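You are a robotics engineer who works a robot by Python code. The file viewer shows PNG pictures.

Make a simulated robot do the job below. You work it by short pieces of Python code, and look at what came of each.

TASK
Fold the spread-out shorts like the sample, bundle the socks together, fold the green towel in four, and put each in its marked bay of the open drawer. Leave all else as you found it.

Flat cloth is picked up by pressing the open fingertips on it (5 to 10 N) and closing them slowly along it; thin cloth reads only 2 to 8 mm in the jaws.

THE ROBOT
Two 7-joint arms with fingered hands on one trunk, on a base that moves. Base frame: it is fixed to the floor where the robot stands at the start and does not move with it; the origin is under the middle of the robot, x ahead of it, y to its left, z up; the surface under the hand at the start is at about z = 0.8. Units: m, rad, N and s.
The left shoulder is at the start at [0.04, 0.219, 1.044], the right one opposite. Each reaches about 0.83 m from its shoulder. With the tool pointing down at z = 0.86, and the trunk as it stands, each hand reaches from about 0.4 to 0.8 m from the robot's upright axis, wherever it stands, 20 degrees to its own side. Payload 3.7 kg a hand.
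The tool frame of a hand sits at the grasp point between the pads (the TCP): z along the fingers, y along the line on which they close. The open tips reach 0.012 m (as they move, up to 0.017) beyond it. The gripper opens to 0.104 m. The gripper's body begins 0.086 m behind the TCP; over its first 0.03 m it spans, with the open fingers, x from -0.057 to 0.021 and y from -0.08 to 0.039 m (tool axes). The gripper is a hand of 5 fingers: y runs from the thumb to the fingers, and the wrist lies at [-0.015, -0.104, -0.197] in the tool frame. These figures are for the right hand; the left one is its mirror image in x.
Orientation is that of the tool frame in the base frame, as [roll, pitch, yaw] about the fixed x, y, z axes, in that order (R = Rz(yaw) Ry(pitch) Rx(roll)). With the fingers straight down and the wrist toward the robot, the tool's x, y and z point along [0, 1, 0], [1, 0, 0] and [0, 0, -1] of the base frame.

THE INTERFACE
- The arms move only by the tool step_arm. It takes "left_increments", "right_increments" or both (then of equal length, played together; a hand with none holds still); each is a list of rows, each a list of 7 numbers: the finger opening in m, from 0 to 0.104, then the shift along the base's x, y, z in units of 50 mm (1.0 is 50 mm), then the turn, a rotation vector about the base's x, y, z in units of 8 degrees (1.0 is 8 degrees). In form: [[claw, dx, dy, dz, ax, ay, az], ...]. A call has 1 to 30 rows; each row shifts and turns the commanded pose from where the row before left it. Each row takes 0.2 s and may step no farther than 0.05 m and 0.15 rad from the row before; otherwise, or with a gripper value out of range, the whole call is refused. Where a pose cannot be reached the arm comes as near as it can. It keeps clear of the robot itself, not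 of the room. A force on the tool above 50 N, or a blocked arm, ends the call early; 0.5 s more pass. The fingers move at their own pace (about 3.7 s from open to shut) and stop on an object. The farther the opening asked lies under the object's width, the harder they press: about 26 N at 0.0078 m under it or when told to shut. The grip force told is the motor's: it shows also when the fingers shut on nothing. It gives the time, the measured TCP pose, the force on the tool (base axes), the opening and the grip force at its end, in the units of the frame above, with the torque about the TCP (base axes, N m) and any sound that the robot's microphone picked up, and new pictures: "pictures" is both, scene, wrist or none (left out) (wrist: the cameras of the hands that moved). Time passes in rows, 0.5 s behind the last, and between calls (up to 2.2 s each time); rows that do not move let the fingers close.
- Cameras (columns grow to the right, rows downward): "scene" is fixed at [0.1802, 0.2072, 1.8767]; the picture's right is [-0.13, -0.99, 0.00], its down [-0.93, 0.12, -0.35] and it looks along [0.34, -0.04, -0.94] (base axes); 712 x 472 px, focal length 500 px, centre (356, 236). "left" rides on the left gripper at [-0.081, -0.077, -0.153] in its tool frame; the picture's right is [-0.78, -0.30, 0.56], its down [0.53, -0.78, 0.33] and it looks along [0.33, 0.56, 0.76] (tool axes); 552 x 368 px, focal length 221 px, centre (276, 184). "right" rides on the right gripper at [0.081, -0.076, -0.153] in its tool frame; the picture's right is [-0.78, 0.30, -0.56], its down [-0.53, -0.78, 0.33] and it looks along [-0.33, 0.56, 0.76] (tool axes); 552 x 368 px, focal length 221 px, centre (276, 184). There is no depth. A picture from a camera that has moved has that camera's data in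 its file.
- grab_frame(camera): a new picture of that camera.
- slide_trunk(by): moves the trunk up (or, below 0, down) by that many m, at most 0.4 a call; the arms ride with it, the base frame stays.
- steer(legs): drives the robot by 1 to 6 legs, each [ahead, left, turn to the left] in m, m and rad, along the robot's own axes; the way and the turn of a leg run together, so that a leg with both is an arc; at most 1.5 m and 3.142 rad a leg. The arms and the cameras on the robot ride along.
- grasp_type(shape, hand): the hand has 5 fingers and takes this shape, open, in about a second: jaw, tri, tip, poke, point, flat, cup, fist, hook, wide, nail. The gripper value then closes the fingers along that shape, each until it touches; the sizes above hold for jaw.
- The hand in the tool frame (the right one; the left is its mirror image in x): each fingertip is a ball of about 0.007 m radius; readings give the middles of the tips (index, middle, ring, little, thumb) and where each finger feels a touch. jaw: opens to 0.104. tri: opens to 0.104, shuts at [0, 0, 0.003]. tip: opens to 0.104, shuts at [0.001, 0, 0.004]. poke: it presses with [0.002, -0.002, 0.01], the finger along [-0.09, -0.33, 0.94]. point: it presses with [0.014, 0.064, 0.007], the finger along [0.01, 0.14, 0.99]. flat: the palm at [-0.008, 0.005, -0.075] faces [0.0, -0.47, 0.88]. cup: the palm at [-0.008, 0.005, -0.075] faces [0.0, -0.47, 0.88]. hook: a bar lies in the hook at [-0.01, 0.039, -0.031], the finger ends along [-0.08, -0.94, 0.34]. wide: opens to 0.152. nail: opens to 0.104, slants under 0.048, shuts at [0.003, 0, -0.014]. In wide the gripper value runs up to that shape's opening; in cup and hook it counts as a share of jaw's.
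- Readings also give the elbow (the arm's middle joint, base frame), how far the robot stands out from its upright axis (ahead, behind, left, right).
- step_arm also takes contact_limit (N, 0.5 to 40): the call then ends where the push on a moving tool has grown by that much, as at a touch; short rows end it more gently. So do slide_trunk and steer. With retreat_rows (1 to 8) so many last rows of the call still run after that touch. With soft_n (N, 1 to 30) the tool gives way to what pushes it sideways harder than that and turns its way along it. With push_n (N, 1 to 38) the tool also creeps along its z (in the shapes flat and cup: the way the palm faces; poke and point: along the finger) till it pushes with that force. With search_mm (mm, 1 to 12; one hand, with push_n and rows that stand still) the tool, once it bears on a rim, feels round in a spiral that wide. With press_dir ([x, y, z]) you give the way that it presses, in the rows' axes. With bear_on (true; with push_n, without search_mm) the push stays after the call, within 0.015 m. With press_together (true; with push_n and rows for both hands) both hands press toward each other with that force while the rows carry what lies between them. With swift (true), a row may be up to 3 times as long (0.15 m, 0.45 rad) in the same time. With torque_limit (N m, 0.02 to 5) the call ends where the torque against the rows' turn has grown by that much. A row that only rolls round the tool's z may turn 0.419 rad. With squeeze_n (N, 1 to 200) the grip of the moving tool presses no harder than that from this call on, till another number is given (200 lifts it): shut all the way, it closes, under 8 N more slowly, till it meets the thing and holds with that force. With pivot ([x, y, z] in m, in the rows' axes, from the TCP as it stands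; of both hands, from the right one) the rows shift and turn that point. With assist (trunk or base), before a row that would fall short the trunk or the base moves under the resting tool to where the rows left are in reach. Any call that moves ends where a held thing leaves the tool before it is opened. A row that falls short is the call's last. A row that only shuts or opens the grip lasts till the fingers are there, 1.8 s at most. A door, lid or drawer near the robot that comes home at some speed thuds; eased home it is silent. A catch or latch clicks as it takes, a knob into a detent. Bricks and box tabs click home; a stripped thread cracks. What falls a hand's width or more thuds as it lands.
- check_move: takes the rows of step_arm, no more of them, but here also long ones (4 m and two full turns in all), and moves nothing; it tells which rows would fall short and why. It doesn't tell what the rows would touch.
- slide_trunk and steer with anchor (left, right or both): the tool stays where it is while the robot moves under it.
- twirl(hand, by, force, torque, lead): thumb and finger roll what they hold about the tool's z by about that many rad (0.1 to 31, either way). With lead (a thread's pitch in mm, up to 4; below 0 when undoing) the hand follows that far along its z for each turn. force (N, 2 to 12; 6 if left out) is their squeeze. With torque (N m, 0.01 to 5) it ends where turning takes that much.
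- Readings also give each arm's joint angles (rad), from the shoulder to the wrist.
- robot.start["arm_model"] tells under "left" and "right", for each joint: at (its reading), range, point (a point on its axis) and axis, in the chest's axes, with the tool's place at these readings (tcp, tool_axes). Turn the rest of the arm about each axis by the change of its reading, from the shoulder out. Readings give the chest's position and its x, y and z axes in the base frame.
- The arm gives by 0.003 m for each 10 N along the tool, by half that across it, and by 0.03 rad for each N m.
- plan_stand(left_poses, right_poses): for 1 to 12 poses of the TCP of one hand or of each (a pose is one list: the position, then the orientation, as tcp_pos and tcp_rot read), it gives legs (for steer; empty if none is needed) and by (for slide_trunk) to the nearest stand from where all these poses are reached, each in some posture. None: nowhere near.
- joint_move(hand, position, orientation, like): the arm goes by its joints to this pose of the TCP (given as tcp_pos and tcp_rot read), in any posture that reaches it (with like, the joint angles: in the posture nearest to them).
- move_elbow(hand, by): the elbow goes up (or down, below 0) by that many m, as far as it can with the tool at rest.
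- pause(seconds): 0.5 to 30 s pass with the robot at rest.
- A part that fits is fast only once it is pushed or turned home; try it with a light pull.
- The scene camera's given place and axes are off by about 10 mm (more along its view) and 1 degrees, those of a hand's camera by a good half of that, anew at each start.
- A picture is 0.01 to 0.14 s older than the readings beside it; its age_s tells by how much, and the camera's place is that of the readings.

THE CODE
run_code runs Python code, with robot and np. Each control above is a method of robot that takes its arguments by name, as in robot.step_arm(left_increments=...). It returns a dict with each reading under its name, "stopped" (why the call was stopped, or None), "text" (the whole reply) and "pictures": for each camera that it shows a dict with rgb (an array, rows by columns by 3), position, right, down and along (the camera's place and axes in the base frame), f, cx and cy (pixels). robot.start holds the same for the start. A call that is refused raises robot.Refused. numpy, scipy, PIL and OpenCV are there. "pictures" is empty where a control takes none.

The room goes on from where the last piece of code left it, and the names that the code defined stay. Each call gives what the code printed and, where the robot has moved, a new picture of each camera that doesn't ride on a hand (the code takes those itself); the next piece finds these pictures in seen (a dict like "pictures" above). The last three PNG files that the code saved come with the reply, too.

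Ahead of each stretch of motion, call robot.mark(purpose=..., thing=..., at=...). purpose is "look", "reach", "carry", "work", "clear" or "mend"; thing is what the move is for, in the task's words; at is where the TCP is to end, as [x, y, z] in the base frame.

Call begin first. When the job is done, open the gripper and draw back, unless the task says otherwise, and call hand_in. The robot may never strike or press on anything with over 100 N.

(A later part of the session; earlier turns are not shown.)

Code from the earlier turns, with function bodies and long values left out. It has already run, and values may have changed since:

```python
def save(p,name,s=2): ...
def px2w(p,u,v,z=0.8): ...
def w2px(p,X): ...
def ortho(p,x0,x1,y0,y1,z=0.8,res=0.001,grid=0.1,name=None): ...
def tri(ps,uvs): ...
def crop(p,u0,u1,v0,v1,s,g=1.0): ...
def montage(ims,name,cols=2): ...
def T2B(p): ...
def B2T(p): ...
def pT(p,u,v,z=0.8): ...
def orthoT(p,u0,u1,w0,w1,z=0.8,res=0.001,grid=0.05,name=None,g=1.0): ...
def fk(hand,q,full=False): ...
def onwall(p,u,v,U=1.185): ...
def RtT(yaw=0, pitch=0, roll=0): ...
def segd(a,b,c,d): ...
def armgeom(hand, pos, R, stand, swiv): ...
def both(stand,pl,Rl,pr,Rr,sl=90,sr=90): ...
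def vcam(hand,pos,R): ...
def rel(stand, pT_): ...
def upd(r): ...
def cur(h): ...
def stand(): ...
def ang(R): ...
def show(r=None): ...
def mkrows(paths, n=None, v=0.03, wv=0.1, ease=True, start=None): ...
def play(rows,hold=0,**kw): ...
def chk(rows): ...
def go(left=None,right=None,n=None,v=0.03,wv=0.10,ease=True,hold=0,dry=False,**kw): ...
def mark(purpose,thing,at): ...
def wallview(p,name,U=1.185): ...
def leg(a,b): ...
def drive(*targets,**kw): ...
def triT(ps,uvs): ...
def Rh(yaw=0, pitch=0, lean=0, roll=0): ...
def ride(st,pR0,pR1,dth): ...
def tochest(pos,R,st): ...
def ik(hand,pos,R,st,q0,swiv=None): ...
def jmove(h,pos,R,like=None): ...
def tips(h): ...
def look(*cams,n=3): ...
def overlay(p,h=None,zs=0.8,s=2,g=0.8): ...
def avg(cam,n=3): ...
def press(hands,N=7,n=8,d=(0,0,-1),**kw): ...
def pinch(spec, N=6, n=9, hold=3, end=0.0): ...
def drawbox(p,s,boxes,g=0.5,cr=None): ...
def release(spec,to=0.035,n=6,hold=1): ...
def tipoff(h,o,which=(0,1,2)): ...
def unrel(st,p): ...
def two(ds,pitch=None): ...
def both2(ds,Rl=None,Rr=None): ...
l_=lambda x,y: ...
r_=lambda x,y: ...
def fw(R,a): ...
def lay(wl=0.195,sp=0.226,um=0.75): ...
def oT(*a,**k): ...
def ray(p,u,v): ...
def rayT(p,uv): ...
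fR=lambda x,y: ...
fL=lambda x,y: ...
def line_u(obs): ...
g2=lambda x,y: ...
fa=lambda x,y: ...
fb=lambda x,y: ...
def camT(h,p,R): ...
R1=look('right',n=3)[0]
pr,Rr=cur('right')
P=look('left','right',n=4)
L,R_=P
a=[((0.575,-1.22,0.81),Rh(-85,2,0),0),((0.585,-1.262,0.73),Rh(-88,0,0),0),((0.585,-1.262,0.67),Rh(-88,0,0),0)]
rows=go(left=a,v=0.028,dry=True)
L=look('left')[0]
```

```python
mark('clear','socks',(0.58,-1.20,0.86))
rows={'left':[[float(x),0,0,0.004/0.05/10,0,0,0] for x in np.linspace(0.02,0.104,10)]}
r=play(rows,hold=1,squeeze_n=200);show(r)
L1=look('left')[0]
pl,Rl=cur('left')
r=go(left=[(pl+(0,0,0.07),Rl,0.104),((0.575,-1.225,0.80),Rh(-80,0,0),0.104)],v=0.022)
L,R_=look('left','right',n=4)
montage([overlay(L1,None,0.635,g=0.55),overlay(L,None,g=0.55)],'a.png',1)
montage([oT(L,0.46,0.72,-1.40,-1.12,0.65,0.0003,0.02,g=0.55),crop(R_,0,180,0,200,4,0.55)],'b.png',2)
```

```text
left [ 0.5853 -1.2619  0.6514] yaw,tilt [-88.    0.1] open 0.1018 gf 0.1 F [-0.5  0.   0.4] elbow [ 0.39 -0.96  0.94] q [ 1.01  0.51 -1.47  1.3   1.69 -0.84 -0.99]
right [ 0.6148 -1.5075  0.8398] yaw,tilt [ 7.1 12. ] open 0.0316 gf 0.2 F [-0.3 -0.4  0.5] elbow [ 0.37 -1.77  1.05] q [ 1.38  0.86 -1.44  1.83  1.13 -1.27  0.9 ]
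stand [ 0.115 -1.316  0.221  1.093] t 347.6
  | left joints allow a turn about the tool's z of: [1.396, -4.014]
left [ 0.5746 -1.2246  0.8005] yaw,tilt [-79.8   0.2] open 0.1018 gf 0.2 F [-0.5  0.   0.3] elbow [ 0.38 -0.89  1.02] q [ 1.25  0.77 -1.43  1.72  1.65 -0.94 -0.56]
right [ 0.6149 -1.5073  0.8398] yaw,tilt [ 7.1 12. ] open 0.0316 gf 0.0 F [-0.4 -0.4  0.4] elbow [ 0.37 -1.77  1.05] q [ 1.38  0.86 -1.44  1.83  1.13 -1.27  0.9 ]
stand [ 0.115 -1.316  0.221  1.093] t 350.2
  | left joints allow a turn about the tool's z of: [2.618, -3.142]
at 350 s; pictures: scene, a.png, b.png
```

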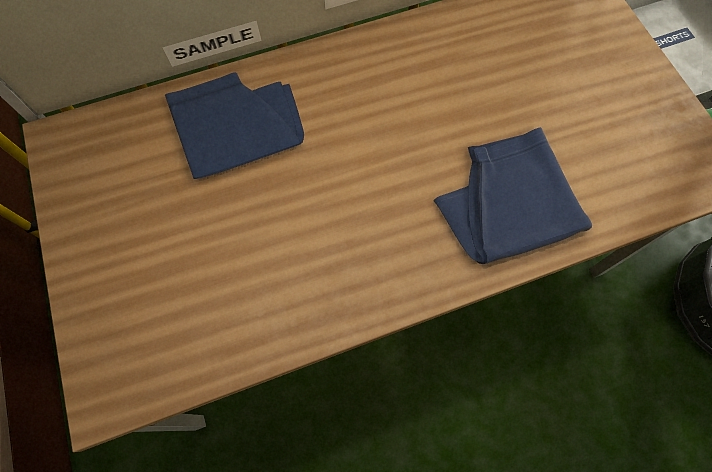

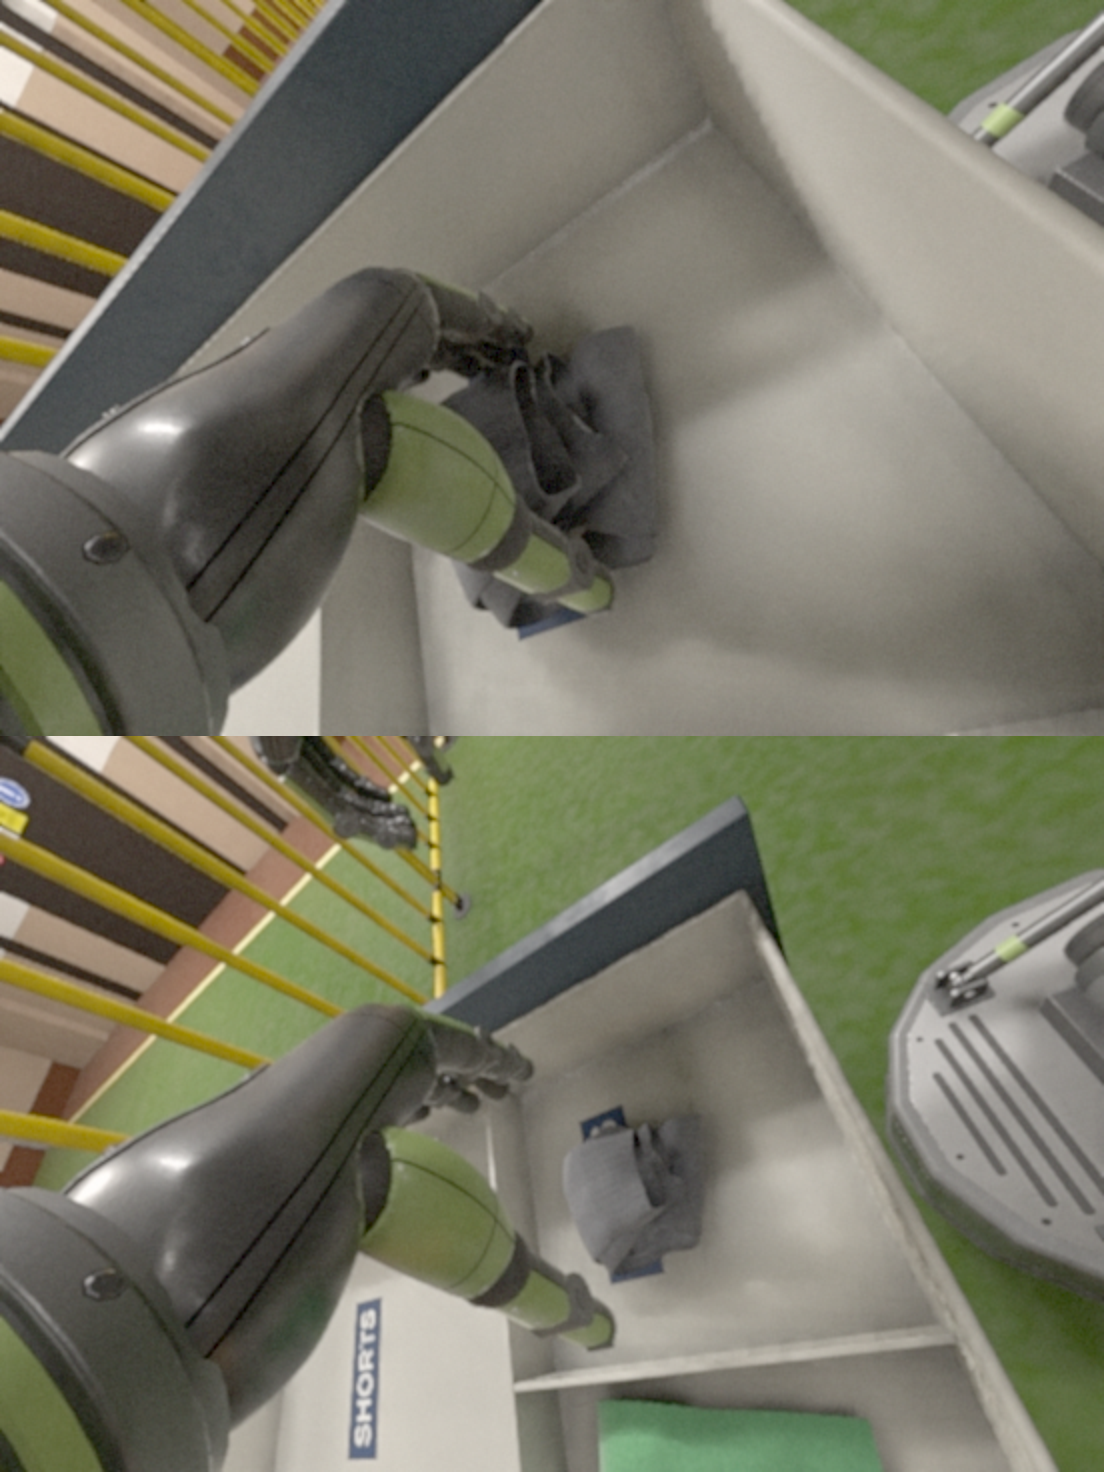

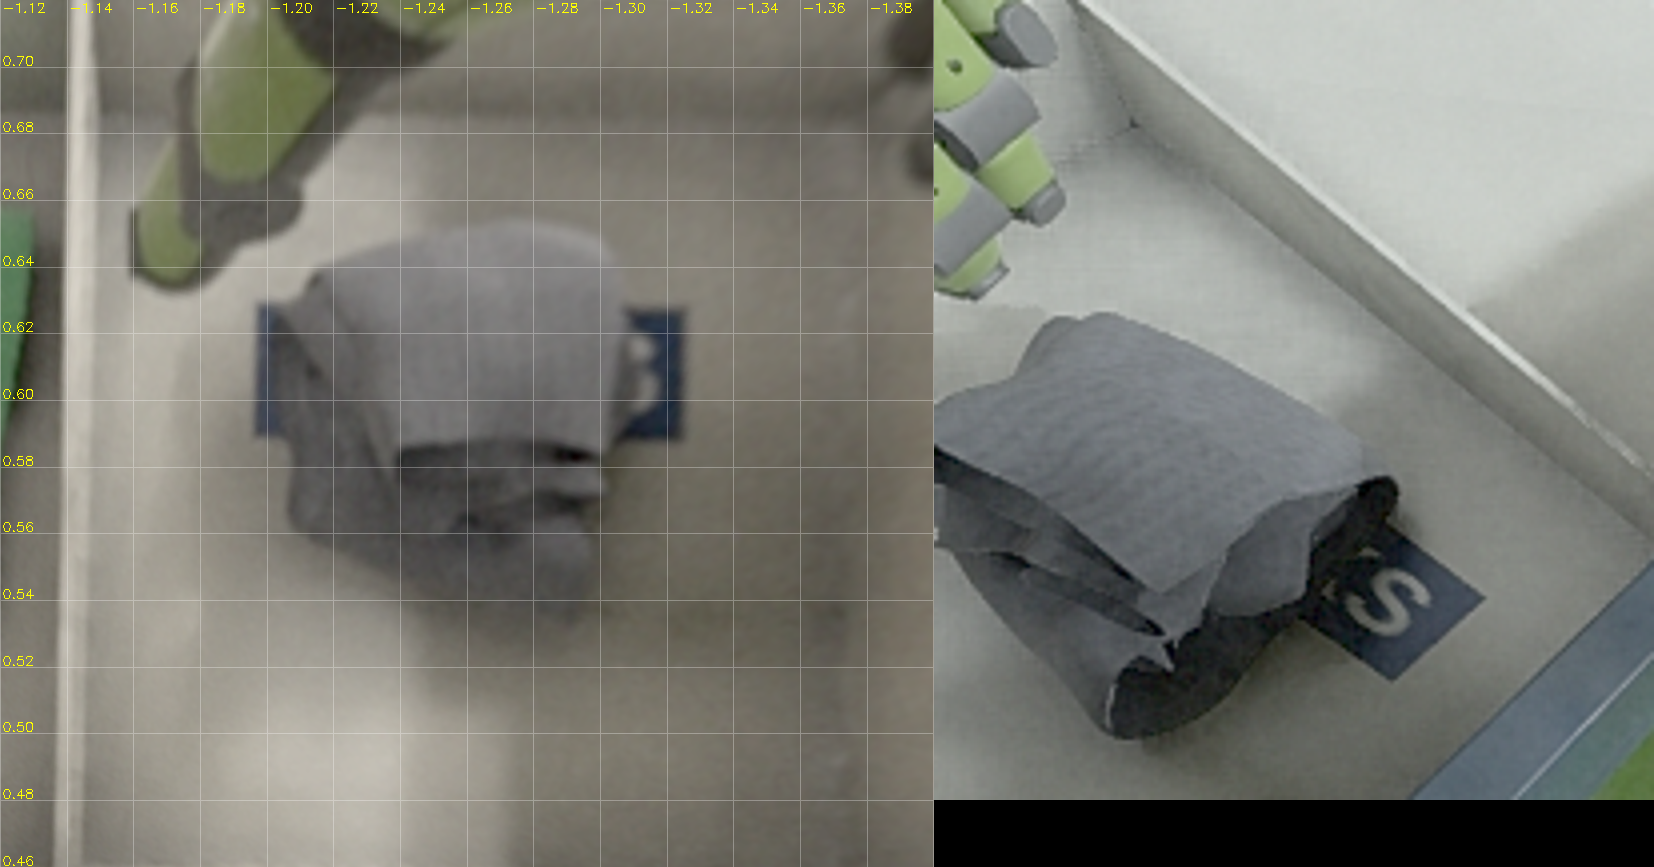

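```python
S=look('scene',n=6)[0]
montage([oT(S,0.36,0.78,-0.58,-0.12,0.81,0.0005,0.05,g=0.6),oT(S,0.80,1.18,-0.03,0.43,0.81,0.0005,0.05,g=0.6)],'a.png',2)
for s_ in [(0.0,-0.36,0,1.093),(0.03,-0.36,0,1.093),(0.03,-0.36,0,1.15),(0.0,-0.36,0,1.15)]:
    print(s_,both(s_,(0.46,-0.26,0.82),Rh(-2,8,-6),(0.46,-0.46,0.825),Rh(-2,8,6)),both(s_,(0.56,-0.26,1.11),Rh(-2,20,-6),(0.56,-0.46,1.11),Rh(-2,20,6)))
for s_ in [(0.24,-1.19,0,1.093),(0.24,-1.19,0,1.15)]:
    print(s_,both(s_,(1.02,-1.07,0.92),Rh(-2,30,-6),(1.02,-1.27,0.92),Rh(-2,30,6)),both(s_,(0.785,-1.07,0.675),Rh(-2,15,-6),(0.785,-1.27,0.675),Rh(-2,15,6)))
```

```text
(0.0, -0.36, 0, 1.093) [ 0.316 70.192  0.174  0.315 74.615  0.169  0.011] [ 0.401 73.476  0.237  0.401 77.761  0.233  0.011]
(0.03, -0.36, 0, 1.093) [ 0.289 74.02   0.144  0.288 78.567  0.14   0.011] [ 0.374 76.94   0.213  0.375 81.451  0.207  0.011]
(0.03, -0.36, 0, 1.15) [ 0.312 69.719  0.144  0.31  74.314  0.14   0.011] [ 0.353 74.552  0.21   0.353 79.231  0.206  0.011]
(0.0, -0.36, 0, 1.15) [ 0.338 65.87   0.174  0.336 70.353  0.169  0.011] [ 0.381 70.938  0.232  0.381 75.411  0.228  0.011]
(0.24, -1.19, 0, 1.093) [ 0.56  28.584  0.253  0.565 35.007  0.241  0.011] [ 0.443 46.677  0.225  0.45  54.934  0.213  0.011]
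(0.24, -1.19, 0, 1.15) [ 0.569 23.843  0.246  0.574 30.548  0.234  0.011] [ 0.478 41.344  0.218  0.485 49.445  0.206  0.011]
at 350 s; pictures: a.png
```

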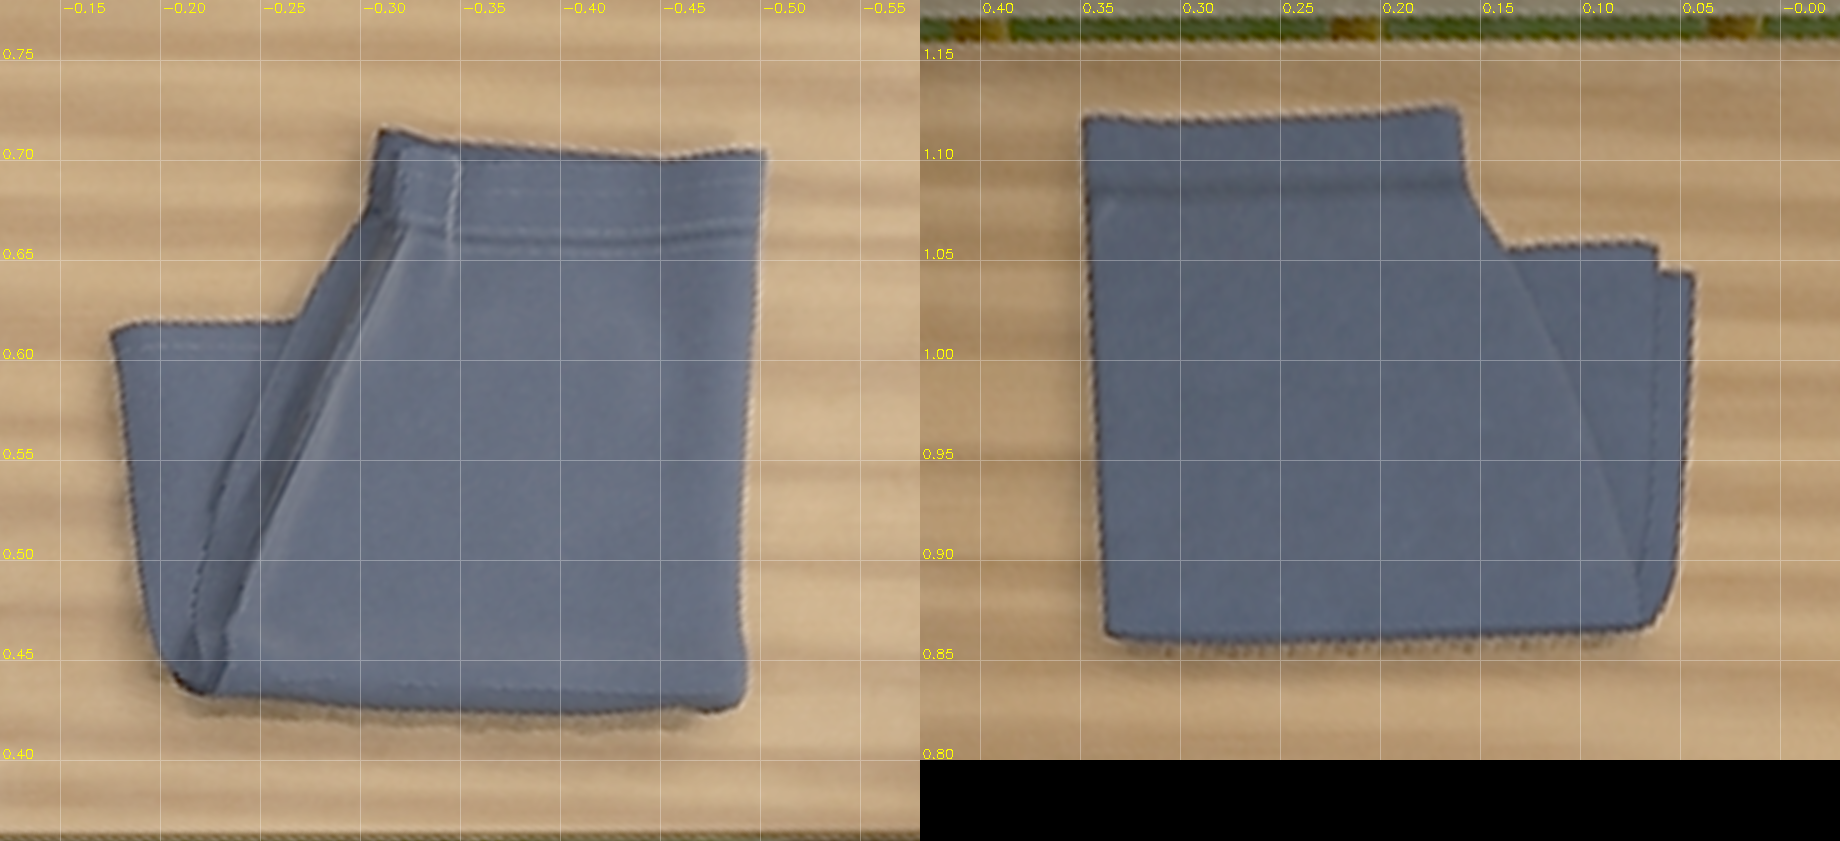

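```python
st=stand()
RL,RR=Rh(-6,8,-6),Rh(2,8,6)
print(both((0,-0.36,0,1.093),(0.46,-0.26,0.82),RL,(0.46,-0.46,0.825),RR))
mark('reach','shorts',(0.46,-0.36,0.83))
a=[((0.575,-1.21,0.87),Rh(-50,3,-3),0.062),((st[0]+0.475,st[1]+0.108,0.94),RL,0.062)]
b=[((0.605,-1.475,0.89),Rh(4,-2,4),0.062),((st[0]+0.475,st[1]-0.108,0.94),RR,0.062)]
rows=go(left=a,right=b,v=0.025,wv=0.12,dry=True)
if 'every row' in chk(rows):
    r=play(rows);show(r)
    Lx,Rx=look('left','right',n=3)
    r=drive((0.0,-0.35,0))
    L,R_,S=look('left','right','scene',n=4)
    montage([overlay(L,'left',0.81,g=0.7),overlay(R_,'right',0.81,g=0.7)],'a.png',1)
    montage([overlay(Lx,g=0.7),overlay(Rx,g=0.7)],'b.png',1)
```

```text
[ 0.317 66.09   0.179  0.315 70.549  0.174  0.025]
13 rows: every row is in reach
left fingertips at the last pose, as now bent (base frame): [[0.904, -1.045, 0.945], [0.903, -1.028, 0.943], [0.901, -1.011, 0.945], [0.895, -0.995, 0.962], [0.788, -1.053, 0.929]]
right fingertips at the last pose, as now bent (base frame): [[0.915, -1.243, 0.94], [0.919, -1.26, 0.938], [0.924, -1.276, 0.941], [0.928, -1.292, 0.951], [0.871, -1.261, 0.934]]
left [ 0.5905 -1.2082  0.9401] yaw,tilt [-6.1 10.1] open 0.0628 gf 0.1 F [-0.7 -0.   0.1] elbow [ 0.38 -0.88  1.07] q [ 1.45  0.82 -1.34  2.18  0.87 -1.38  1.28]
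right [ 0.5903 -1.4239  0.9401] yaw,tilt [ 1.9 10. ] open 0.0604 gf 0.0 F [-0.5 -0.8  0.3] elbow [ 0.39 -1.75  1.07] q [ 1.48  0.77 -1.36  2.18  0.85 -1.46  1.38]
stand [ 0.115 -1.316  0.221  1.092] t 353.3
  | left joints allow a turn about the tool's z of: [3.84, -1.92]
  | right joints allow a turn about the tool's z of: [1.745, -4.014]
legs [[-0.114  0.966 -0.004]]
left [ 0.4751 -0.2445  0.9396] yaw,tilt [-6.  10.1] open 0.0628 gf 0.1 F [-0.6  0.   0.4] elbow [0.26 0.08 1.07] q [ 1.45  0.82 -1.34  2.18  0.87 -1.38  1.28]
right [ 0.4754 -0.46    0.94  ] yaw,tilt [2.1 9.9] open 0.0604 gf 0.1 F [-0.5 -0.5  0.8] elbow [ 0.28 -0.78  1.07] q [ 1.48  0.77 -1.36  2.18  0.85 -1.45  1.38]
stand [-0.006 -0.36   0.335  1.092] t 358.6
at 359 s; pictures: scene, a.png, b.png
```

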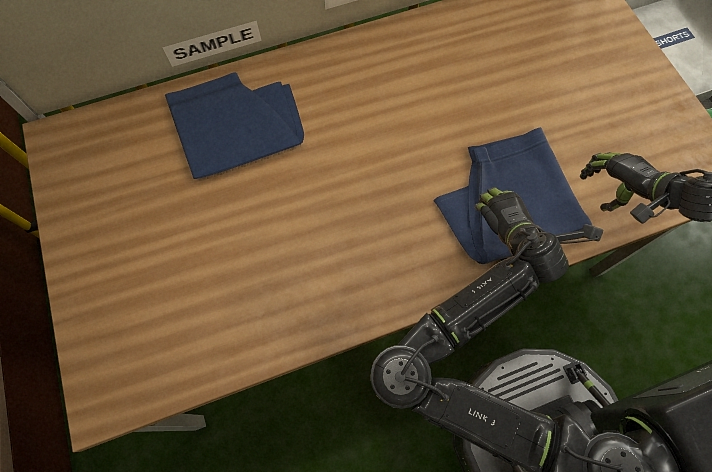

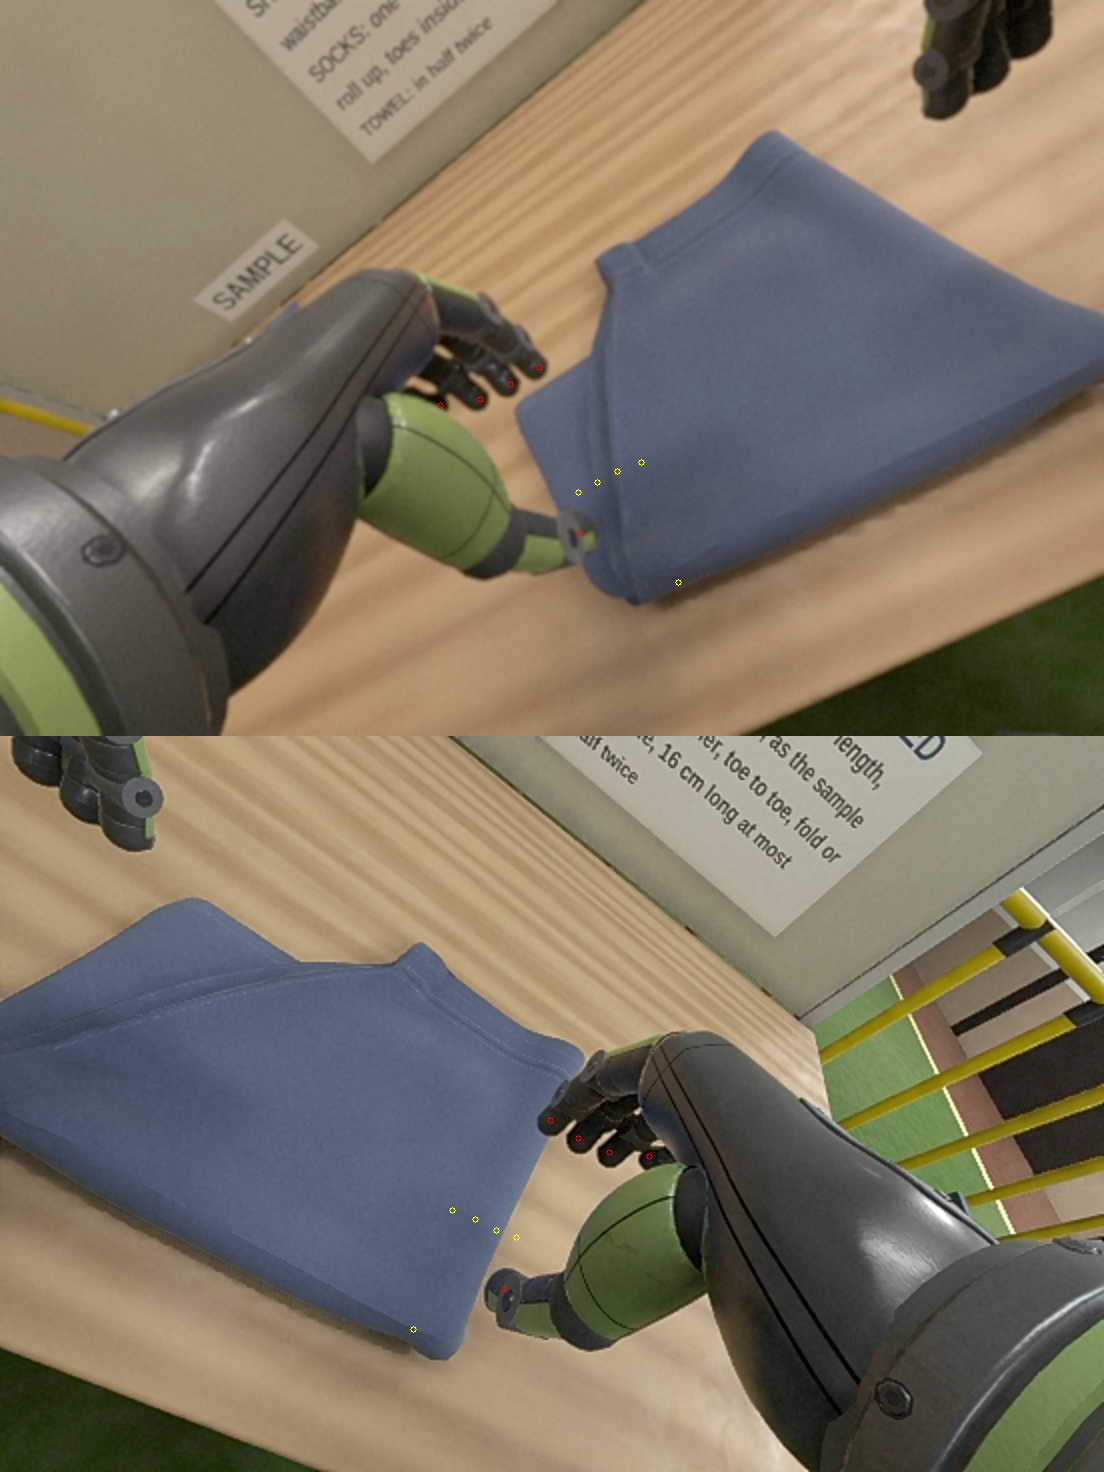

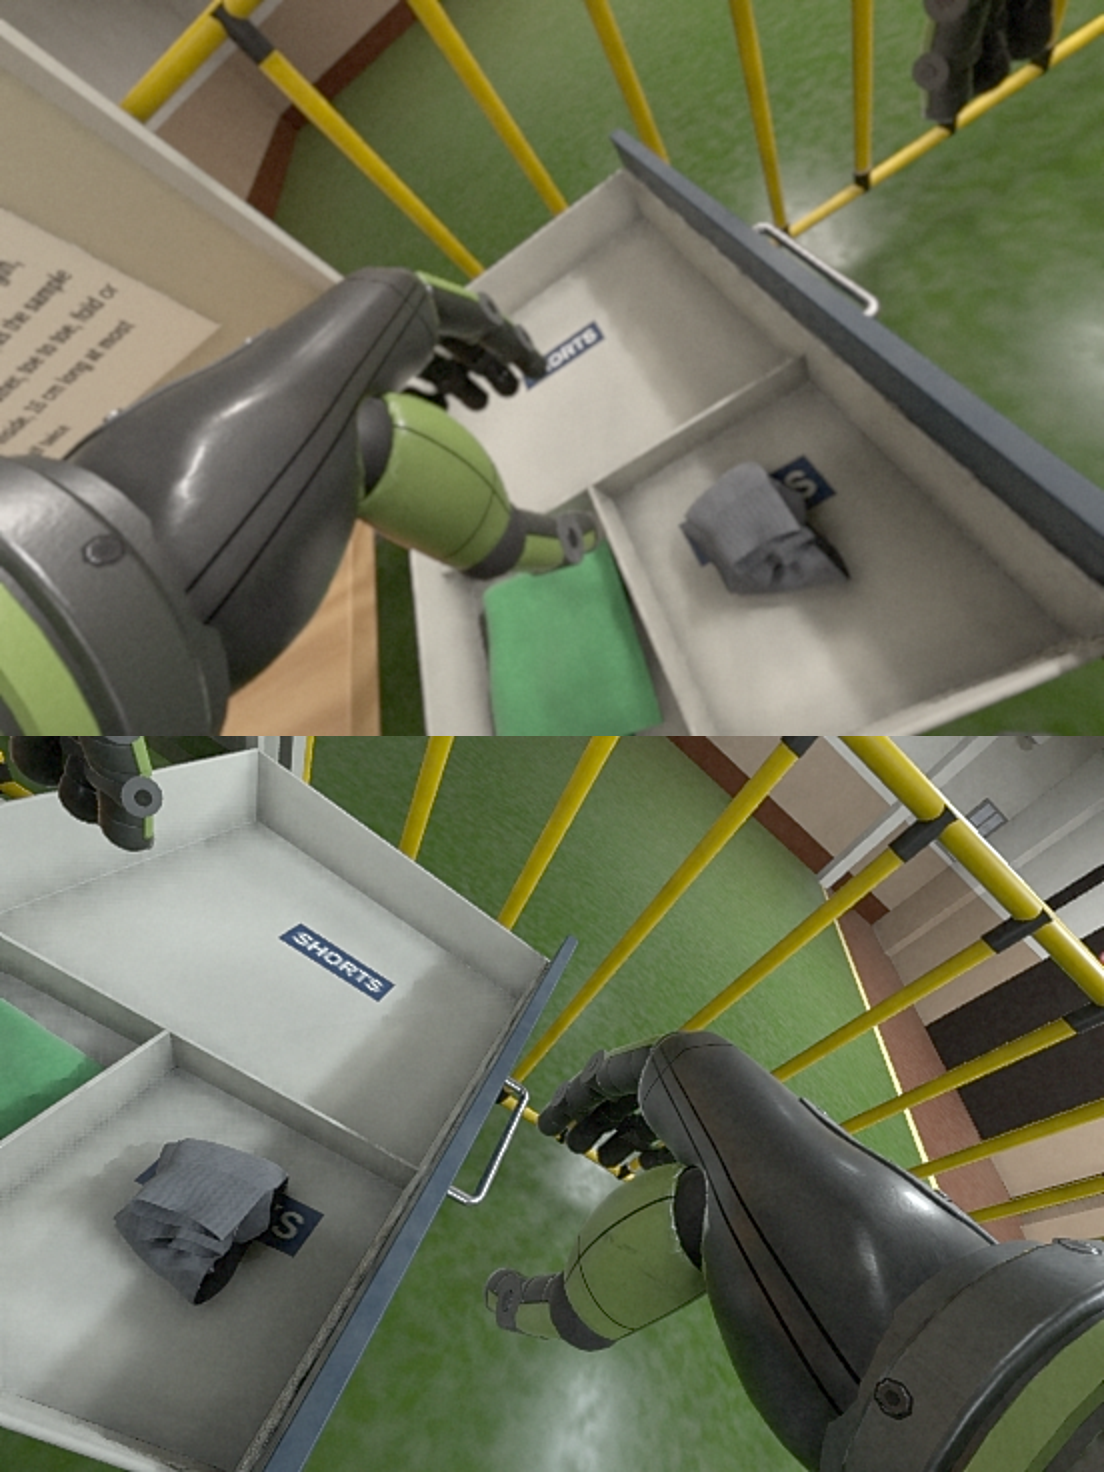

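```python
montage([oT(L,0.38,0.56,-0.52,-0.17,0.812,0.0003,0.02,g=0.6),oT(R_,0.38,0.56,-0.52,-0.17,0.817,0.0003,0.02,g=0.6),oT(S,0.38,0.56,-0.52,-0.17,0.812,0.0003,0.02,g=0.6)],'a.png',1)
print(tips('left'),tips('right'));print(B2T(L['position']),B2T(R_['position']))
triT([L,R_],[g2(597,259),g2(420,943-736)])
triT([L,R_],[g2(516,404),g2(190,898-736)])
```

```text
[[ 0.5117 -0.2556  0.942 ]
 [ 0.5158 -0.2382  0.9398]
 [ 0.5168 -0.2215  0.942 ]
 [ 0.5184 -0.2055  0.9533]
 [ 0.4368 -0.2408  0.9311]] [[ 0.5121 -0.4526  0.9418]
 [ 0.5137 -0.4698  0.9397]
 [ 0.5143 -0.4867  0.942 ]
 [ 0.5164 -0.5025  0.9527]
 [ 0.4372 -0.4617  0.9311]]
[ 0.36722697 -0.29814741  1.08570716] [ 0.37941308 -0.40223753  1.09304749]
[ 0.7258 -0.3152  0.8095] [[-0.8, -1.0], [-0.6, 1.2]]
[ 0.6272 -0.1818  0.8073] [[-0.1, -0.1], [-0.1, 0.2]]
at 359 s; pictures: a.png
```

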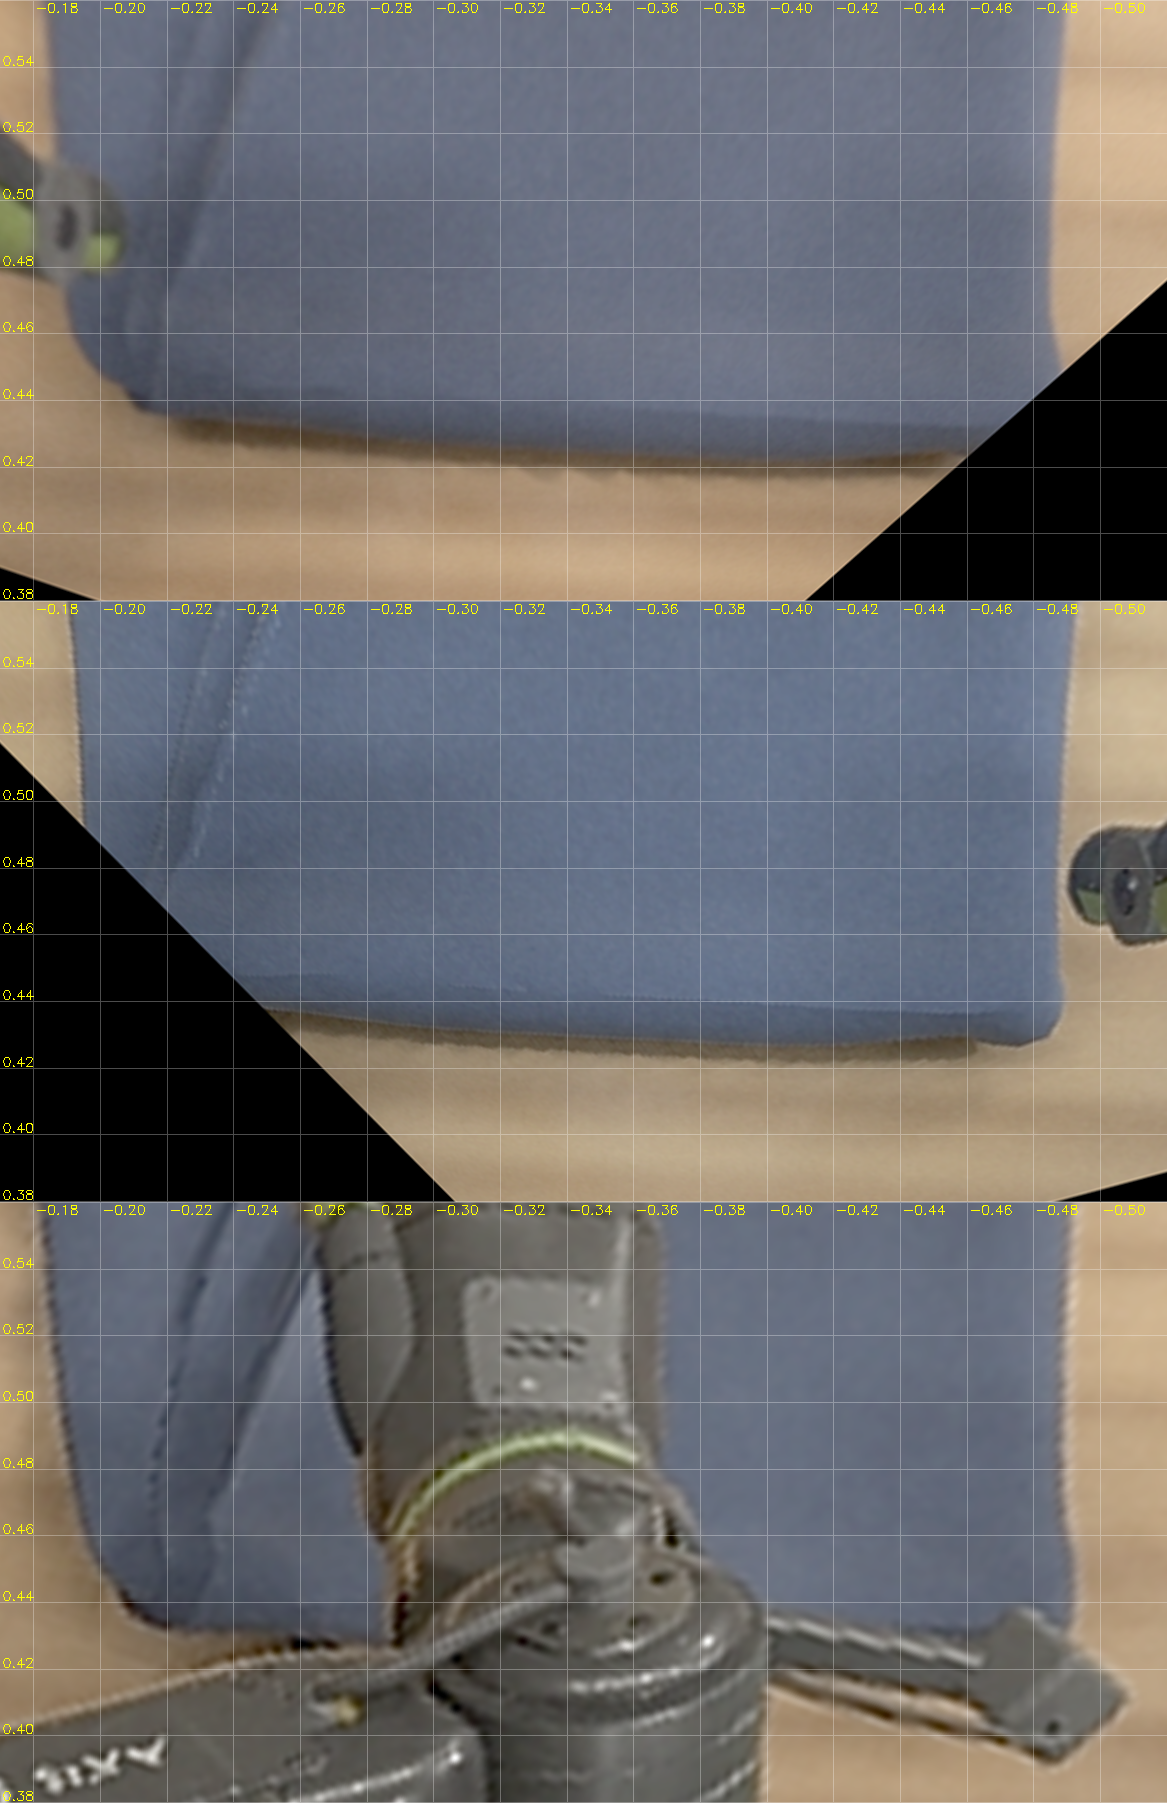

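```python
RL,RR=Rh(-6,7,-5),Rh(2,7,5)
a=[((0.452,-0.254,0.87),RL,0.046),((0.449,-0.256,0.826),RL,0.046)]
b=[((0.451,-0.454,0.875),RR,0.046),((0.448,-0.452,0.831),RR,0.046)]
print(both(stand(),a[-1][0],RL,b[-1][0],RR))
rows=go(left=a,right=b,v=0.02,dry=True)
if 'every row' in chk(rows):
    r=play(rows);show(r)
    r=press(['left','right'],8,9)
    L,R_=look('left','right',n=3)
    montage([overlay(L,'left',0.80,g=0.6),overlay(R_,'right',0.805,g=0.6)],'a.png',1)
    print(tips('left'),tips('right'))
```

```text
[ 0.313 67.815  0.177  0.311 73.835  0.168  0.015]
8 rows: every row is in reach
left fingertips at the last pose, as now bent (base frame): [[0.533, -0.15, 0.827], [0.532, -0.133, 0.826], [0.53, -0.116, 0.828], [0.528, -0.101, 0.839], [0.456, -0.153, 0.818]]
right fingertips at the last pose, as now bent (base frame): [[0.572, -0.325, 0.832], [0.577, -0.341, 0.831], [0.581, -0.357, 0.834], [0.587, -0.372, 0.845], [0.5, -0.35, 0.824]]
left [ 0.4487 -0.2555  0.8257] yaw,tilt [-5.9  8.4] open 0.0468 gf 0.1 F [-0.6  0.1  0.6] elbow [0.26 0.07 1.01] q [ 1.22  0.79 -1.5   2.21  0.53 -1.32  1.42]
right [ 0.4476 -0.4513  0.8314] yaw,tilt [1.8 9. ] open 0.0462 gf 0.1 F [-0.1 -0.6  0.6] elbow [ 0.27 -0.78  1.02] q [ 1.26  0.75 -1.53  2.22  0.52 -1.41  1.53]
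stand [-0.006 -0.361  0.335  1.093] t 360.7
  | left joints allow a turn about the tool's z of: [4.014, -1.745]
  | right joints allow a turn about the tool's z of: [1.571, -1.047]
left [ 0.4482 -0.2555  0.8147] yaw,tilt [-6.   8.7] open 0.0454 gf 0.0 F [-0.8  0.6  8.7] elbow [0.25 0.07 1.01] q [ 1.19  0.79 -1.51  2.2   0.49 -1.3   1.43]
right [ 0.4484 -0.4518  0.8192] yaw,tilt [1.9 9.2] open 0.0464 gf 0.1 F [-0.6 -0.2  9.8] elbow [ 0.27 -0.78  1.01] q [ 1.23  0.75 -1.54  2.21  0.47 -1.39  1.53]
stand [-0.006 -0.36   0.335  1.093] t 362.8
  | left_mean force: [-0.85, 0.25, 4.33]
  | left_touch: [-, -, -, -, [0.003, -0.0333, 0.0126]]
  | right_mean force: [-0.17, -0.24, 4.02]
  | right_touch: [-, -, -, -, [-0.0042, -0.0333, 0.0111]]
  | left joints allow a turn about the tool's z of: [0.873, -1.745]
  | right joints allow a turn about the tool's z of: [1.571, -1.047]
[[ 0.4769 -0.2649  0.815 ]
 [ 0.4797 -0.2476  0.8137]
 [ 0.4823 -0.2302  0.8166]
 [ 0.4845 -0.2157  0.8274]
 [ 0.4177 -0.2529  0.8084]] [[ 0.4785 -0.4437  0.8194]
 [ 0.4793 -0.4615  0.8191]
 [ 0.4808 -0.4788  0.8198]
 [ 0.4802 -0.4948  0.8318]
 [ 0.4173 -0.4521  0.8114]]
at 363 s; pictures: scene, a.png
```

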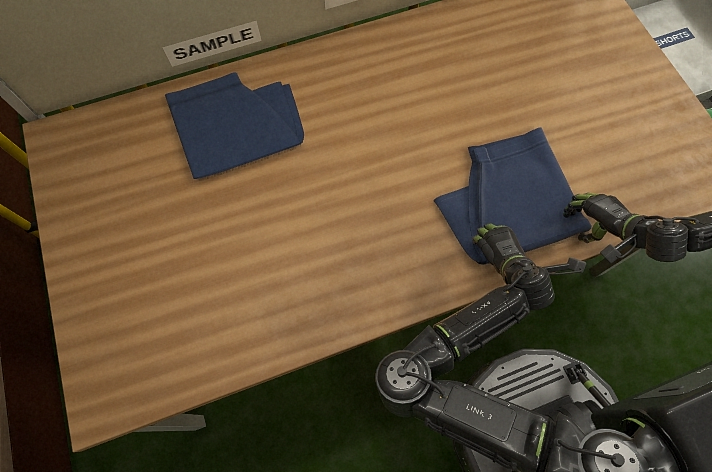

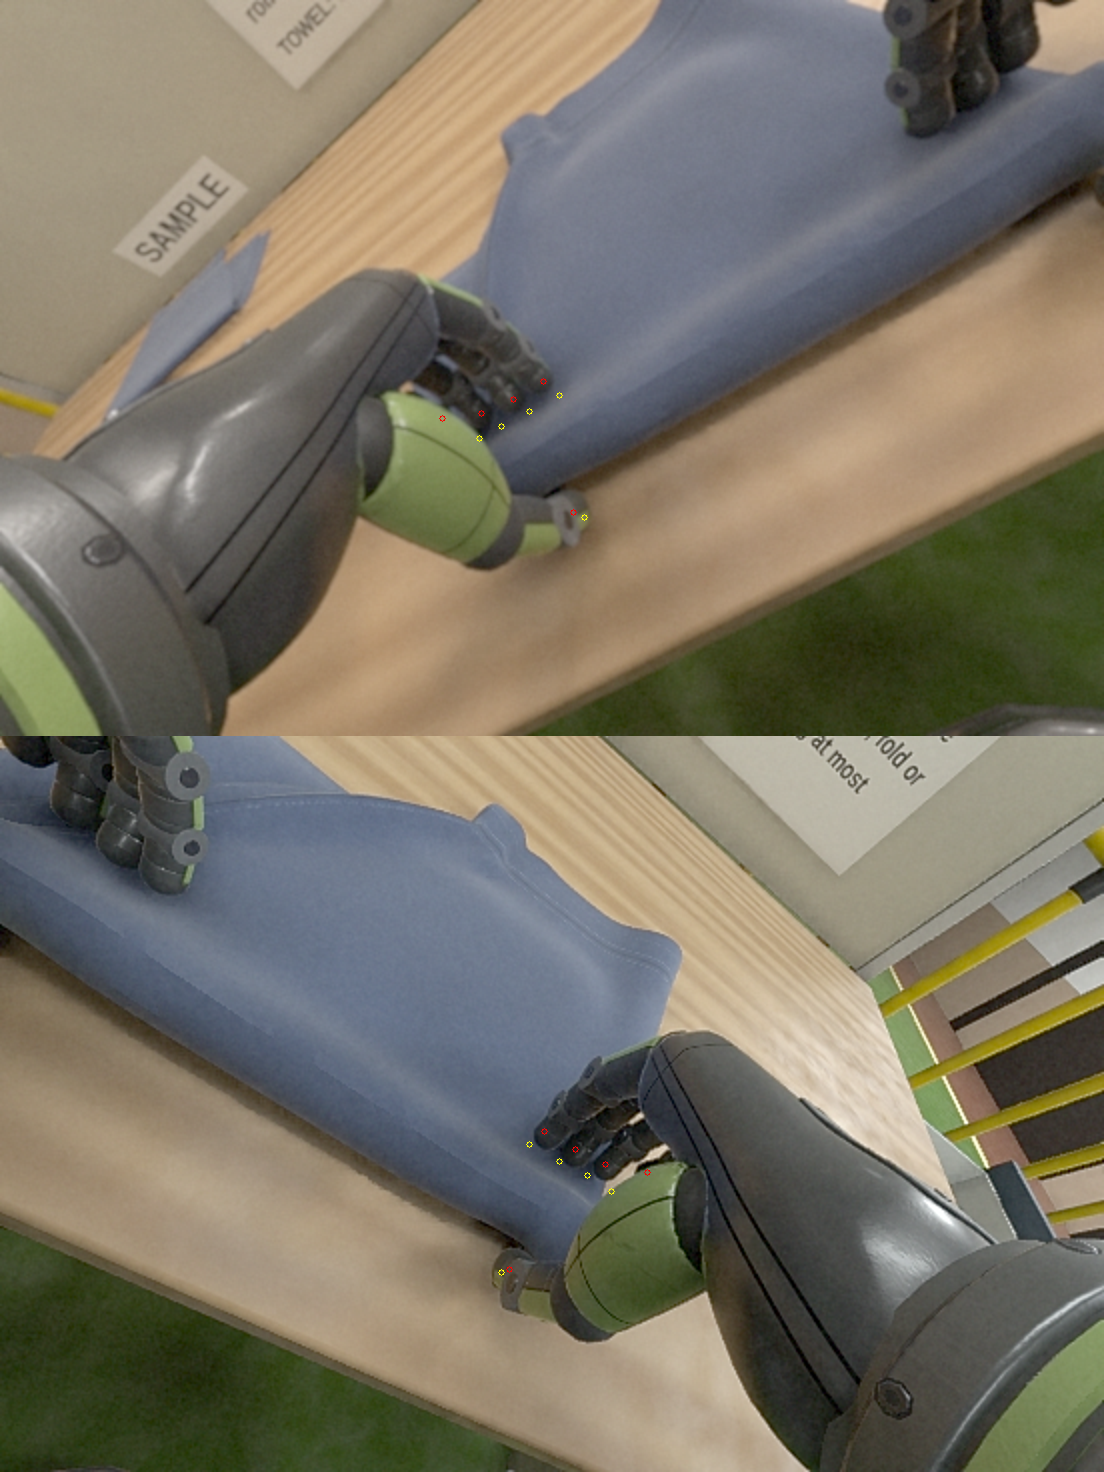

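```python
r=pinch({'left':(0.009,-0.001,0),'right':(0.009,0,0)},N=7,n=9,hold=3)
L,R_=look('left','right',n=3)
montage([overlay(L,'left',0.80,g=0.6),overlay(R_,'right',0.805,g=0.6)],'a.png',1)
print(tips('left'),tips('right'))
```

```text
left [ 0.4576 -0.2574  0.8171] yaw,tilt [-6.1  8.9] open 0.0146 gf 26.6 F [-0.2 -0.9  7.3] elbow [0.26 0.07 1.01] q [ 1.2   0.78 -1.5   2.17  0.51 -1.28  1.41]
right [ 0.4561 -0.4506  0.8231] yaw,tilt [2.  8.9] open 0.0136 gf 26.0 F [-1.5  0.6  7.8] elbow [ 0.27 -0.78  1.01] q [ 1.24  0.74 -1.53  2.18  0.5  -1.38  1.51]
stand [-0.006 -0.361  0.335  1.093] t 365.6
  | left_mean force: [-0.14, -1.16, 7.76]
  | right_mean force: [-1.91, 0.49, 7.64]
  | left joints allow a turn about the tool's z of: [0.873, -1.745]
  | right joints allow a turn about the tool's z of: [1.571, -1.047]
[[ 0.473  -0.2654  0.8157]
 [ 0.4746 -0.2482  0.8141]
 [ 0.4744 -0.2316  0.8154]
 [ 0.4727 -0.2157  0.8263]
 [ 0.4545 -0.2609  0.8182]] [[ 0.471  -0.4457  0.8212]
 [ 0.4707 -0.4606  0.8209]
 [ 0.4676 -0.4773  0.8208]
 [ 0.4668 -0.4937  0.8324]
 [ 0.4525 -0.449   0.8242]]
at 366 s; pictures: scene, a.png
```

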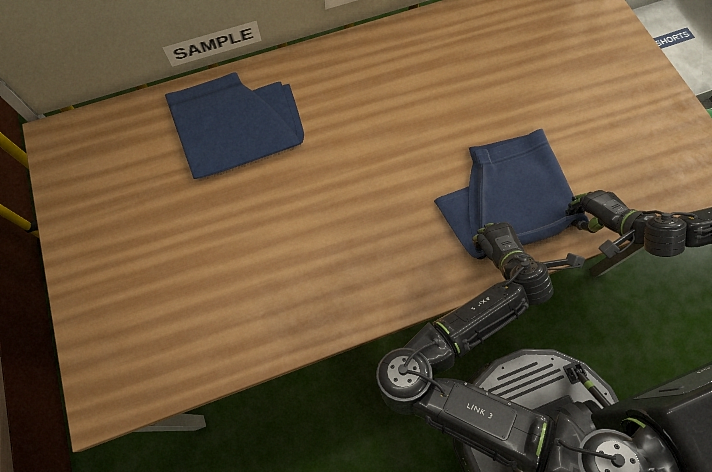

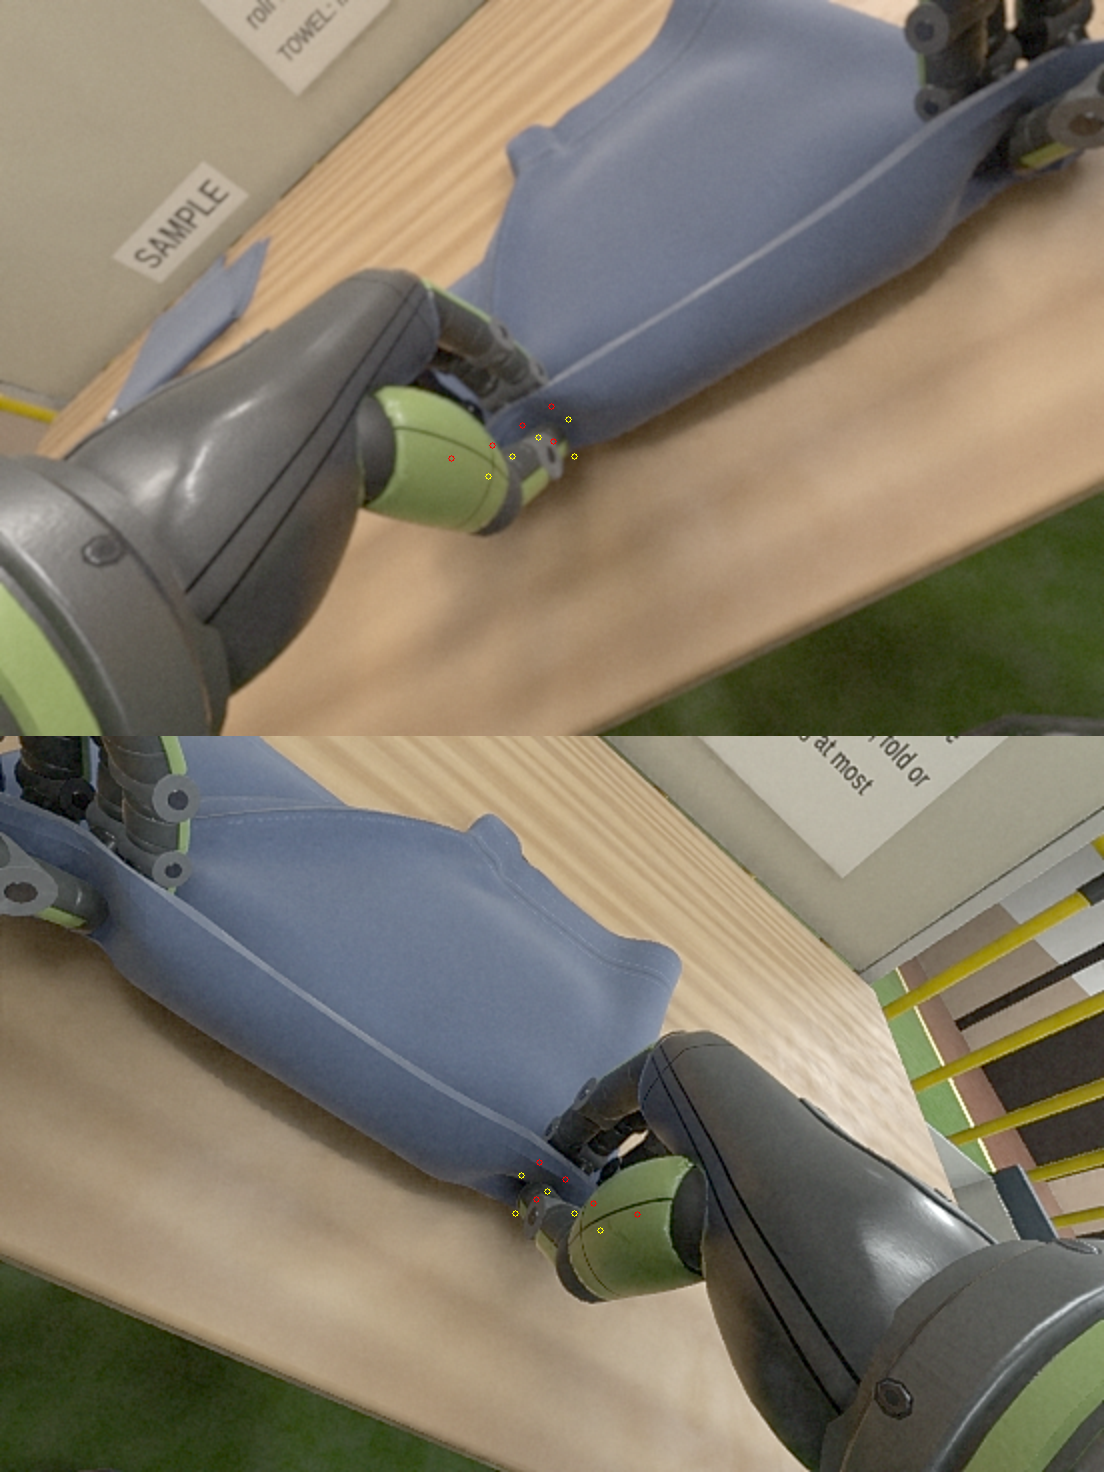

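```python
pl,Rl=cur('left');pr,Rr=cur('right')
mark('carry','shorts',(0.79,-1.17,0.67))
W=[(0.018,0.045,9),(0.075,0.15,15),(0.125,0.295,22)]
a=[((pl[0]+du,pl[1]+0.001,pl[2]+dz),Rh(-6,p,-5),0) for du,dz,p in W]
b=[((pr[0]+du,pr[1]-0.001,pr[2]+dz),Rh(2,p,5),0) for du,dz,p in W]
rows=go(left=a,right=b,v=0.02,dry=True)
if 'every row' in chk(rows):
    r=play(rows,hold=1);show(r)
L,R_,S=look('left','right','scene',n=3)
montage([overlay(L,None,g=0.6),overlay(R_,None,g=0.6)],'a.png',1)
crop(S,420,680,70,290,4,0.6).save('b.png')
```

```text
19 rows: every row is in reach
left fingertips at the last pose, as now bent (base frame): [[0.642, -0.123, 1.11], [0.64, -0.106, 1.109], [0.635, -0.09, 1.109], [0.628, -0.075, 1.12], [0.623, -0.123, 1.108]]
right fingertips at the last pose, as now bent (base frame): [[0.682, -0.304, 1.116], [0.685, -0.318, 1.115], [0.685, -0.335, 1.114], [0.686, -0.352, 1.125], [0.665, -0.311, 1.114]]
left [ 0.5835 -0.2562  1.1075] yaw,tilt [-6. 22.] open 0.0094 gf 26.0 F [-0.3 -0.1 -1.1] elbow [0.3  0.04 1.14] q [ 1.71  0.63 -1.22  1.76  0.94 -1.35  1.02]
right [ 0.5823 -0.4536  1.1137] yaw,tilt [ 2.2 22.3] open 0.0 gf 26.3 F [-0.4 -0.  -0.6] elbow [ 0.3  -0.74  1.14] q [ 1.74  0.61 -1.24  1.77  0.91 -1.42  1.09]
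stand [-0.006 -0.361  0.335  1.092] t 369.9
  | left joints allow a turn about the tool's z of: [2.269, -2.443]
  | right joints allow a turn about the tool's z of: [2.269, -2.443]
at 371 s; pictures: scene, a.png, b.png
```

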